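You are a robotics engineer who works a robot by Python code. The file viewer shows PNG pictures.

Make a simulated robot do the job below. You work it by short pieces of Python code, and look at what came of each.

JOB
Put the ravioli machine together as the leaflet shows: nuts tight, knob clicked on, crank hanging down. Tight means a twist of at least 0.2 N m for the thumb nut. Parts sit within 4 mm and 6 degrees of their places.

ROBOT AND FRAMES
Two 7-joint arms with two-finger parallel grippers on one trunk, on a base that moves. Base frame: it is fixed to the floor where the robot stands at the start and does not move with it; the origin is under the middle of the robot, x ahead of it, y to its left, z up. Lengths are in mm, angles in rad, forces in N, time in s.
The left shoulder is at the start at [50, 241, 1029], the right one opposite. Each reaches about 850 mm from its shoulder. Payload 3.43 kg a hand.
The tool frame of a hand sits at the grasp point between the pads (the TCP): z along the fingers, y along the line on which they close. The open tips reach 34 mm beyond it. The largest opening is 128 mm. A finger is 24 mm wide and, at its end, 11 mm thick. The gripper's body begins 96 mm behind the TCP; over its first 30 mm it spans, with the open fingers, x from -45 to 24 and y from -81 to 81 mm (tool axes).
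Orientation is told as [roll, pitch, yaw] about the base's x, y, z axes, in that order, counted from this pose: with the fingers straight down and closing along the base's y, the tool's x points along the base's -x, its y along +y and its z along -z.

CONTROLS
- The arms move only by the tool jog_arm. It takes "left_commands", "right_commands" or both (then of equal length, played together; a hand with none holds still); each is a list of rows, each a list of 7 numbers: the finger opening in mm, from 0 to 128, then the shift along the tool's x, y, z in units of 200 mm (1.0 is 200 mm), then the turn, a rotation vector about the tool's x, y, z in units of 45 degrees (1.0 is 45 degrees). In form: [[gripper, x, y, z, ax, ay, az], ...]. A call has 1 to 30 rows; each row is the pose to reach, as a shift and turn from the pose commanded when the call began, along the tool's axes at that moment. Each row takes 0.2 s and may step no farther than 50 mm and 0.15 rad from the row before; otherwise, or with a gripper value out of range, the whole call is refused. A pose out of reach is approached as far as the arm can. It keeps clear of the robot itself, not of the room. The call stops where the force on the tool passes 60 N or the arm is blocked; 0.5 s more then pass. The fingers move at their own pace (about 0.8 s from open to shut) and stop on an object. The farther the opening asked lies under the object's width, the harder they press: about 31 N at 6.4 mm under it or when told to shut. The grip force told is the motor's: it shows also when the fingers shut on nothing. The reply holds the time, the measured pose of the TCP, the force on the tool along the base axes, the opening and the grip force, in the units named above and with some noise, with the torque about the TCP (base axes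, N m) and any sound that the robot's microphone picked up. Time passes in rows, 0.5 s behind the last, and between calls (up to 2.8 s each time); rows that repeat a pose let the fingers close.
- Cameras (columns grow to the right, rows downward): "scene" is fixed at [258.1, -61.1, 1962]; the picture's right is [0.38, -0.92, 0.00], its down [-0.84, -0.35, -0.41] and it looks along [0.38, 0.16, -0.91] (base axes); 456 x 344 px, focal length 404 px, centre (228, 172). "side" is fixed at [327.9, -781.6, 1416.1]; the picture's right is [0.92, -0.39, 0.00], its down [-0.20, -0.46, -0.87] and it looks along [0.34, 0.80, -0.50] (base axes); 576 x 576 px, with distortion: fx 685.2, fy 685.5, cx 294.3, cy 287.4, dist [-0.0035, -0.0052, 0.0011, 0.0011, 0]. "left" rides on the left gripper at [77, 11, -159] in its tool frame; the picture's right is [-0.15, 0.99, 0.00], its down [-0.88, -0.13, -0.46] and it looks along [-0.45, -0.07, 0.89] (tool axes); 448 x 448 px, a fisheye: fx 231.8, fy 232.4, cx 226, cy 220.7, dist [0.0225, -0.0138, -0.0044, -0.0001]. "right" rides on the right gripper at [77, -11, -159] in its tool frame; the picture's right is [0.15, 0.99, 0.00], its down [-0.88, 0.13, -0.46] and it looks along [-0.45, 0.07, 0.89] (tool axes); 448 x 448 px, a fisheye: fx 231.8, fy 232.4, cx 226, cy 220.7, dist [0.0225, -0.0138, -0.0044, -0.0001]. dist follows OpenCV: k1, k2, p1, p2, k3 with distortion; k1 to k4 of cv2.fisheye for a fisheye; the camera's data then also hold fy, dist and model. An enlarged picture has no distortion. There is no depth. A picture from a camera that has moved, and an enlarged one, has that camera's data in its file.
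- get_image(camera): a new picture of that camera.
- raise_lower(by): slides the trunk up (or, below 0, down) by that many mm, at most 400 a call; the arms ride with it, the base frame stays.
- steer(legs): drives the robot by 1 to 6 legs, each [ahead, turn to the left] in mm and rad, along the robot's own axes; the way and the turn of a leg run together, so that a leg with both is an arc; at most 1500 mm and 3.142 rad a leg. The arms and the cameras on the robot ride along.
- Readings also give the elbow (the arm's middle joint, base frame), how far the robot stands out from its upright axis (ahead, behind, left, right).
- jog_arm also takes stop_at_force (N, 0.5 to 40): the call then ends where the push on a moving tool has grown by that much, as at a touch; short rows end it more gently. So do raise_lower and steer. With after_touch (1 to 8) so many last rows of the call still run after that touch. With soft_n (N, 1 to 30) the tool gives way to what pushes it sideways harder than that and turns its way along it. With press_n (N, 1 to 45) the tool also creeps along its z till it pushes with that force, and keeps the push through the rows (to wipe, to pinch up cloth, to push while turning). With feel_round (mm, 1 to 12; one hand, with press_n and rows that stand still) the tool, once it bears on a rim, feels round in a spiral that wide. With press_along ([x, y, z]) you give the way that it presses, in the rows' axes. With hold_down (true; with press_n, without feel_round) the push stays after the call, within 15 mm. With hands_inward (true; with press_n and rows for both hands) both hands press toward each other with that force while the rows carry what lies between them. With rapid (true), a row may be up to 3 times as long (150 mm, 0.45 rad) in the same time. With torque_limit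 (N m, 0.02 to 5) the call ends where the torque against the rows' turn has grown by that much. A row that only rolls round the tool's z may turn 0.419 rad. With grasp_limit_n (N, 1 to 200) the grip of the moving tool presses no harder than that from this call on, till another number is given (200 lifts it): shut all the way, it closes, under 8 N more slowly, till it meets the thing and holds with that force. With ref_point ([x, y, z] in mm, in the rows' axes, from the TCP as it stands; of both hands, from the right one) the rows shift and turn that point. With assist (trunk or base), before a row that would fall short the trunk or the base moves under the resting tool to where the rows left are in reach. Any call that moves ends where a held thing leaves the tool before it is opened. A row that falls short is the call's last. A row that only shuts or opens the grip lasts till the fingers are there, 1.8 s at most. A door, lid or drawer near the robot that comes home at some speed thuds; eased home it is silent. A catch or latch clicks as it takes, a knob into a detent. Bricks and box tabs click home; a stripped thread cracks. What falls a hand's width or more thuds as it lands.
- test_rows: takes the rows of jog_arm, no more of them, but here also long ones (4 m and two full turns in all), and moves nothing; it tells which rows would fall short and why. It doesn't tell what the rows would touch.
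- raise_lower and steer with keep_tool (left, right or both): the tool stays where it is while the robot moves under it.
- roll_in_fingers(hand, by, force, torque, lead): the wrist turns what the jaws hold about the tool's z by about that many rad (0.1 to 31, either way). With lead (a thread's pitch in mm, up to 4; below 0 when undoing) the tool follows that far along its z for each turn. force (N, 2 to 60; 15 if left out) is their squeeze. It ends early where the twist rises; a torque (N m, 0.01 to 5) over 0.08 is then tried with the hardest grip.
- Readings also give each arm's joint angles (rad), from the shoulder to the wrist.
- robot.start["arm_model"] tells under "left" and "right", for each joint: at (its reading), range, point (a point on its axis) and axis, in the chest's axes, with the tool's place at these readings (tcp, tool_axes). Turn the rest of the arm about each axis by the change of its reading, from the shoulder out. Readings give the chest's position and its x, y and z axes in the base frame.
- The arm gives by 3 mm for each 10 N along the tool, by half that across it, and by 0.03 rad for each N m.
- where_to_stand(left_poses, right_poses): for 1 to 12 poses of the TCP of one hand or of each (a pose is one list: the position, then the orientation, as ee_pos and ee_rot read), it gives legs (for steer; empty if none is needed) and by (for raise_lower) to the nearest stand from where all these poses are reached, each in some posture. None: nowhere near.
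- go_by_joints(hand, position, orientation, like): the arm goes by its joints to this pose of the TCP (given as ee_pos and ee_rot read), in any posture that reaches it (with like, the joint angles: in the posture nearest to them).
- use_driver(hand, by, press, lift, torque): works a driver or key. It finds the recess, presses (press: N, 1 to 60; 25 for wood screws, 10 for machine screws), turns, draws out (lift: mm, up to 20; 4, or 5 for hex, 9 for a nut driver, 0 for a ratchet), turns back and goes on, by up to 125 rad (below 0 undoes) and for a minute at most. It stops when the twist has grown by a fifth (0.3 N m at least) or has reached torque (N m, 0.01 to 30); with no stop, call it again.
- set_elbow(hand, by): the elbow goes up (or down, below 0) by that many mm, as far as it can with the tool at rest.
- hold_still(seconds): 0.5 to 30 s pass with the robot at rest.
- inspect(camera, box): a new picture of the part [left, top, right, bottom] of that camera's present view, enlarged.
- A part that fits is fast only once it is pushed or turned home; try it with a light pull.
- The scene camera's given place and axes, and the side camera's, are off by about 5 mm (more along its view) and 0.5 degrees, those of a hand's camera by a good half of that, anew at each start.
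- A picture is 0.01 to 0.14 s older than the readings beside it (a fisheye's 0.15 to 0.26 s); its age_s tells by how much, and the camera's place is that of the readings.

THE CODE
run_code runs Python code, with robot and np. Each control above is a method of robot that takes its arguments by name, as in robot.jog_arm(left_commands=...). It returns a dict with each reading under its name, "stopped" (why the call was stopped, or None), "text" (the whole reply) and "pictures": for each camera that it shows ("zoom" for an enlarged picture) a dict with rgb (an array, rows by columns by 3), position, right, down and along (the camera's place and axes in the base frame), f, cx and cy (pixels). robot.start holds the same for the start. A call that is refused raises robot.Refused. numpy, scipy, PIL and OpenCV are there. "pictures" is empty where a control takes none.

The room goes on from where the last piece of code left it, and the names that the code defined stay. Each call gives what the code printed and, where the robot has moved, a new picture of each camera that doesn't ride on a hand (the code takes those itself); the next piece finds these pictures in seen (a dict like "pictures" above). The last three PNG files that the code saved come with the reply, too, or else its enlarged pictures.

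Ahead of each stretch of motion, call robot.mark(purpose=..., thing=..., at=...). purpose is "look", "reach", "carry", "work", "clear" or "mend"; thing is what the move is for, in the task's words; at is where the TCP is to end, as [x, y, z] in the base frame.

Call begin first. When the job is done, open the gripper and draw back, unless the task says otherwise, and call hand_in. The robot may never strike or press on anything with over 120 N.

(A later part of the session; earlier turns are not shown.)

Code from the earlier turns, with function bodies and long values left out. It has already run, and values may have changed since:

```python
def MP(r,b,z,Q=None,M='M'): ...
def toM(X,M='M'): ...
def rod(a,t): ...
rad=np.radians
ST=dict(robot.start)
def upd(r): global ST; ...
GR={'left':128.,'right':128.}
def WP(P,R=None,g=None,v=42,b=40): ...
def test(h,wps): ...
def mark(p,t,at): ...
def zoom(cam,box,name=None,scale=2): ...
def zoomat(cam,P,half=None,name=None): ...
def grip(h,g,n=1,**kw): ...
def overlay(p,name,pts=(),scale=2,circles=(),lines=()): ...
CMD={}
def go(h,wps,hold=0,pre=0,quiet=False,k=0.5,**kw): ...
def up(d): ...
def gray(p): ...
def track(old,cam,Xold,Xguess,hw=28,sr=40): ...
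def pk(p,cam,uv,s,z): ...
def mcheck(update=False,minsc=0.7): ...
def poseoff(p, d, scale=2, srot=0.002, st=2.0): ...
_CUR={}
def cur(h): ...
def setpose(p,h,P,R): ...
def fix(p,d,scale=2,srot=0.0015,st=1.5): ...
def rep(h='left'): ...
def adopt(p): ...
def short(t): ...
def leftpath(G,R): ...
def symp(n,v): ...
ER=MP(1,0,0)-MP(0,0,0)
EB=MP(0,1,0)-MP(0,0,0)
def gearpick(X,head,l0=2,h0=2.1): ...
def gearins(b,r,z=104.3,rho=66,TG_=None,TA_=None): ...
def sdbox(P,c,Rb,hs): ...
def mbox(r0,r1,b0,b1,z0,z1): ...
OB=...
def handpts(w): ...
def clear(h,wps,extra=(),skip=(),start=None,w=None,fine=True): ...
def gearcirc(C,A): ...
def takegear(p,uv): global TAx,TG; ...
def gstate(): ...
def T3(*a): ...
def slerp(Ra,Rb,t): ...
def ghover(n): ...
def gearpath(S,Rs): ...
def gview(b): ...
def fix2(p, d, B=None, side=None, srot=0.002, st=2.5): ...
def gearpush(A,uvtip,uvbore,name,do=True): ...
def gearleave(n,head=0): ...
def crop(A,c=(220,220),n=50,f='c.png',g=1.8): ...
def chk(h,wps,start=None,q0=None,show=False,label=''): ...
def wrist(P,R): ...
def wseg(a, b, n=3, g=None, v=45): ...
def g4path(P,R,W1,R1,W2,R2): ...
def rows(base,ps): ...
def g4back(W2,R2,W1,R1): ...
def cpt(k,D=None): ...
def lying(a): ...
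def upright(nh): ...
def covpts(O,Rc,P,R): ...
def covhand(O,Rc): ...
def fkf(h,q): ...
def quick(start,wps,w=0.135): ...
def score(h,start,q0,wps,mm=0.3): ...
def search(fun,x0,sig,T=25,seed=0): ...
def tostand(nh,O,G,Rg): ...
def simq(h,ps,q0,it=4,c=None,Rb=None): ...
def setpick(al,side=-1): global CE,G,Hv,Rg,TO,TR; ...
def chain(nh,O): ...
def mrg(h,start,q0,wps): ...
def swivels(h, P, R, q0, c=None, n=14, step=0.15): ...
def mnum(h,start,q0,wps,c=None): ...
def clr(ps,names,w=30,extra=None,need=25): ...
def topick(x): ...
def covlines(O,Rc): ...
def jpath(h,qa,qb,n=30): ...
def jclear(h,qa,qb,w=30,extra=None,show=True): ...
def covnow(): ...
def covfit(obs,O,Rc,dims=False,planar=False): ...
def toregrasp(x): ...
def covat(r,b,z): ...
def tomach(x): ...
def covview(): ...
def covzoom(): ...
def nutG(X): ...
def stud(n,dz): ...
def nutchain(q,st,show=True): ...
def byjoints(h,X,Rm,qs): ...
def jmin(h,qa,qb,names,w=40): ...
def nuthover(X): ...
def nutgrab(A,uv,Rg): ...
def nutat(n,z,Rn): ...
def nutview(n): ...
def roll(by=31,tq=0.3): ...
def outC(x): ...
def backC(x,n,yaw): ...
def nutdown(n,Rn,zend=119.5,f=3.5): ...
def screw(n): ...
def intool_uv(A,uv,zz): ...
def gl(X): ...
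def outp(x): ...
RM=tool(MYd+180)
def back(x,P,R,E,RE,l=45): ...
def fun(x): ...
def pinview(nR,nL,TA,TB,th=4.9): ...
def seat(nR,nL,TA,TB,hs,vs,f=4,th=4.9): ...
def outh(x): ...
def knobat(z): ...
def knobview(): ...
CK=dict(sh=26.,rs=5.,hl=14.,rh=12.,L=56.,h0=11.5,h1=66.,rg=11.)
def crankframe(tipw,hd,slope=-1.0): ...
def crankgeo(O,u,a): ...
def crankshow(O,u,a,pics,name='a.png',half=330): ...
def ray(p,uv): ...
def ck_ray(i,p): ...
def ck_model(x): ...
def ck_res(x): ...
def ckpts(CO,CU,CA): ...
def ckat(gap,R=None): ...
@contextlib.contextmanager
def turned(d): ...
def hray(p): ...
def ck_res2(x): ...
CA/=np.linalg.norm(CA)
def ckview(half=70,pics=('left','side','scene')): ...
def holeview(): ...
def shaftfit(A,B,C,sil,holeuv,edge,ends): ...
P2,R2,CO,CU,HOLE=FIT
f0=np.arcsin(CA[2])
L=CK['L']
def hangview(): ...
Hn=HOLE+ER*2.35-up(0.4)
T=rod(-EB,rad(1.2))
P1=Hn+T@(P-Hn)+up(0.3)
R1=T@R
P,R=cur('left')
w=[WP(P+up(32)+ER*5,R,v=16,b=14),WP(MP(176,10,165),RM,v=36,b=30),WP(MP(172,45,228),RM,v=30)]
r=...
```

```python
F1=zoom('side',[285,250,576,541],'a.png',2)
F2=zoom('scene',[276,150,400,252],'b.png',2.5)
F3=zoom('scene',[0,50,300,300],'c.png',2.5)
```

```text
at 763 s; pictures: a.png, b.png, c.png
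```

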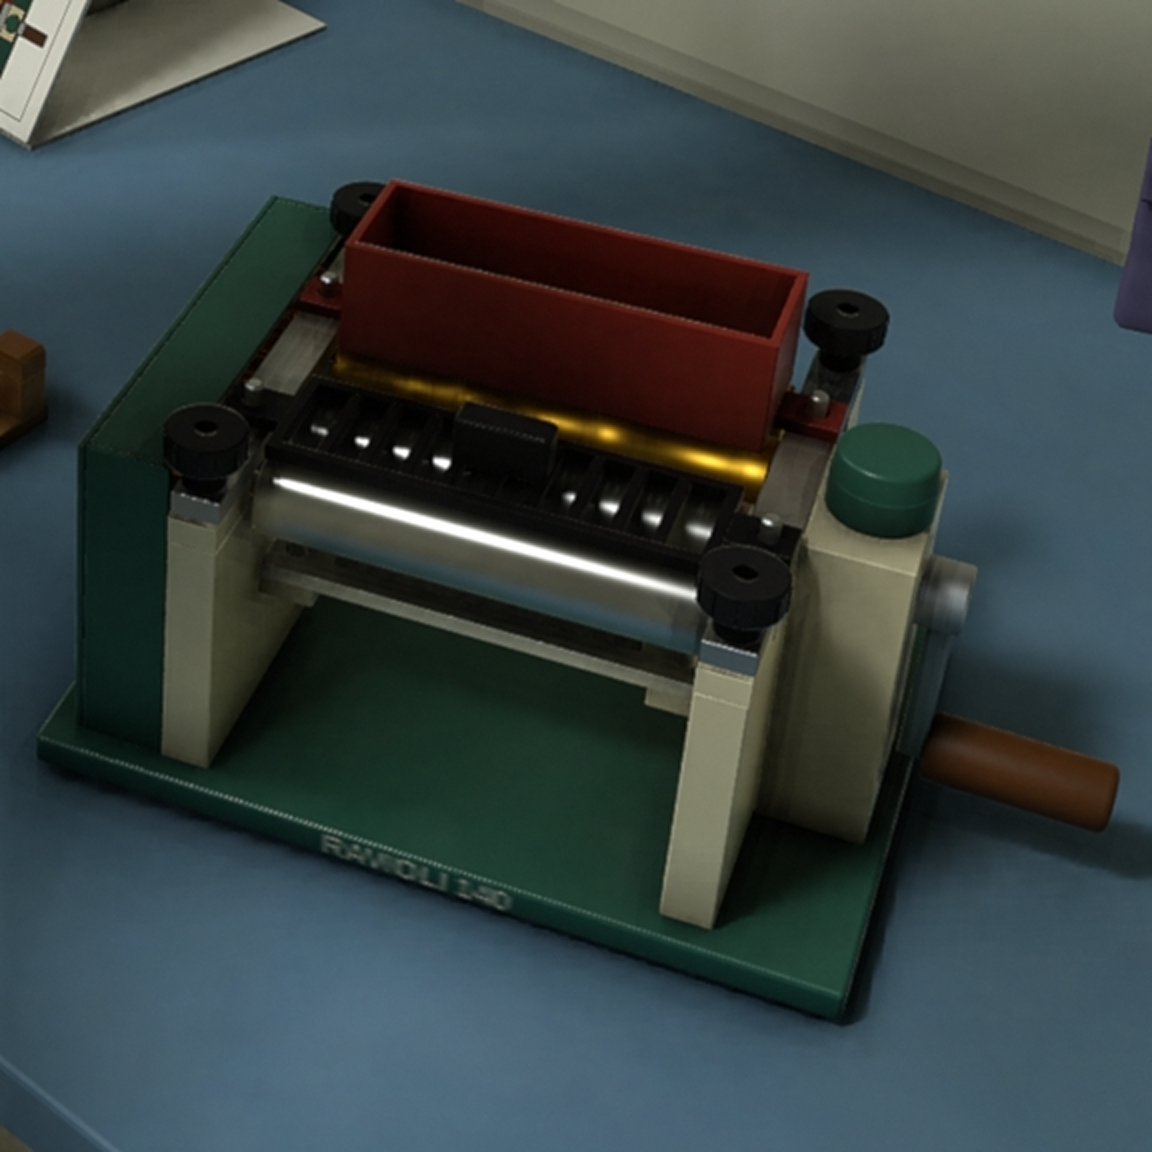

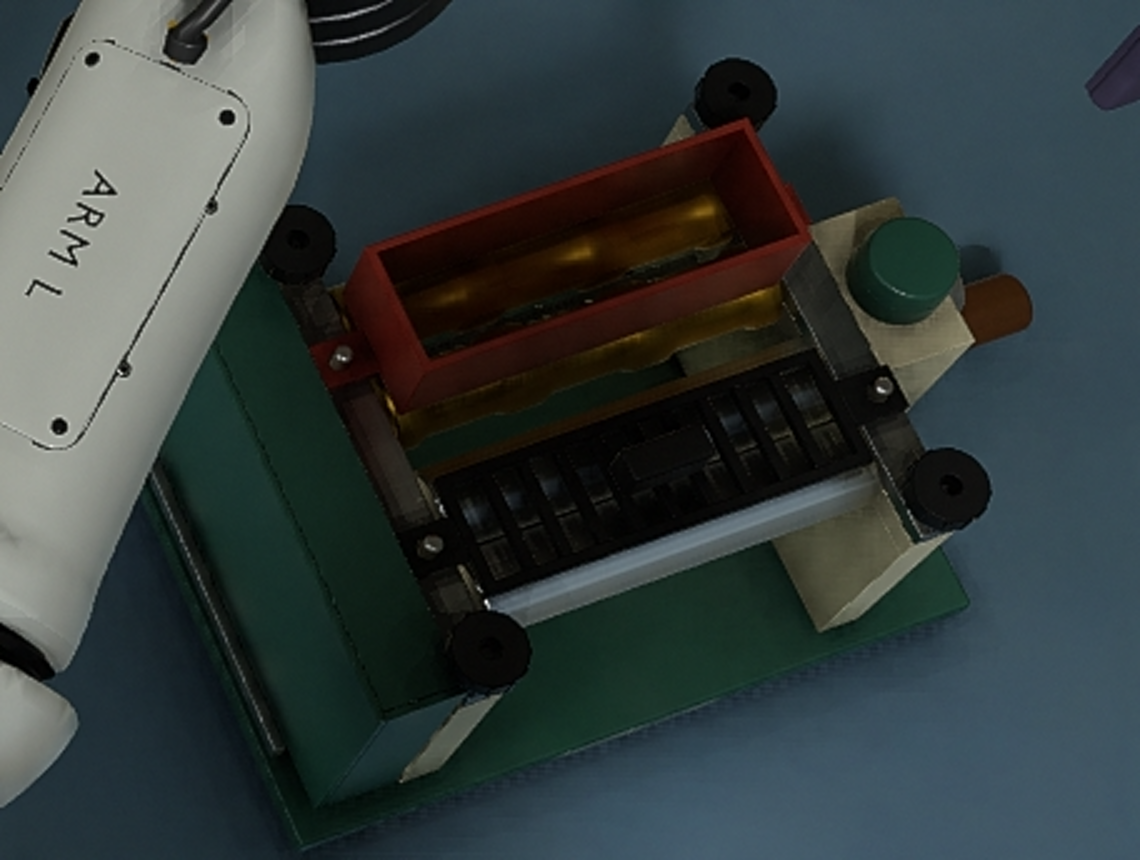

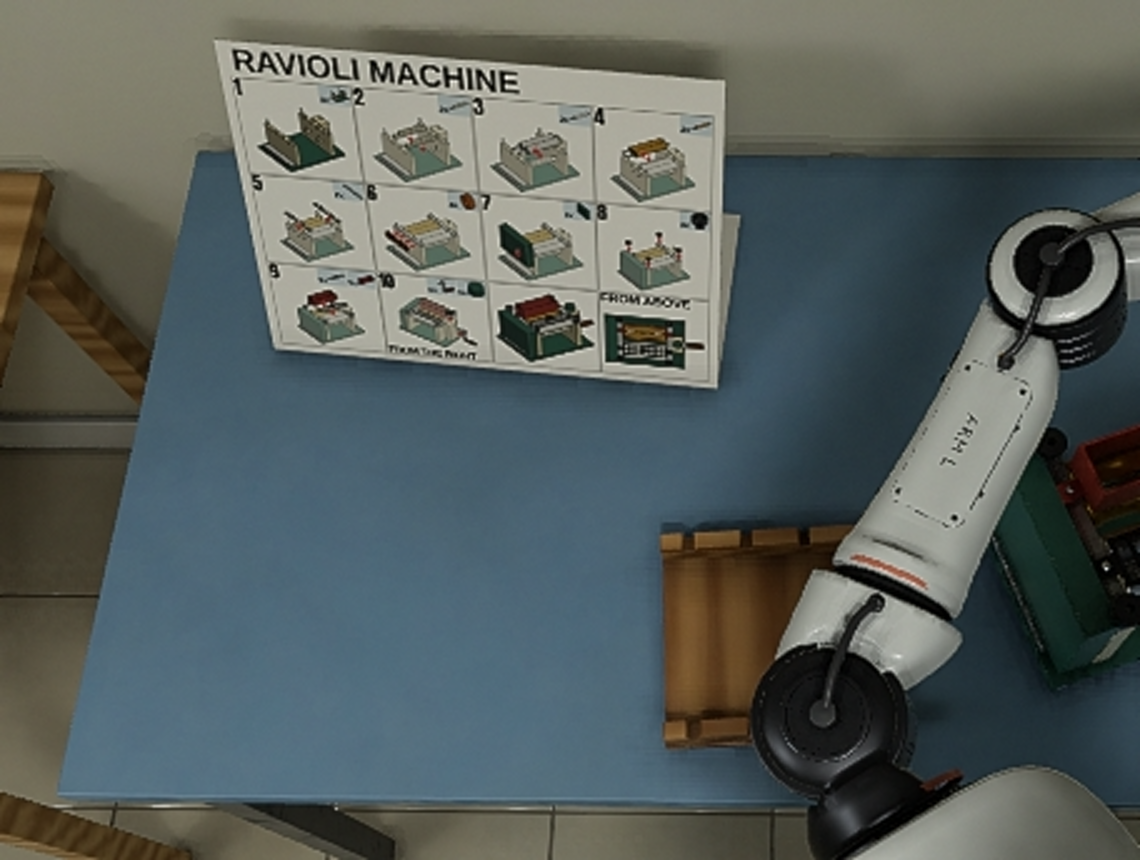

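Request:
hand_in()

```text
Handed in.
```

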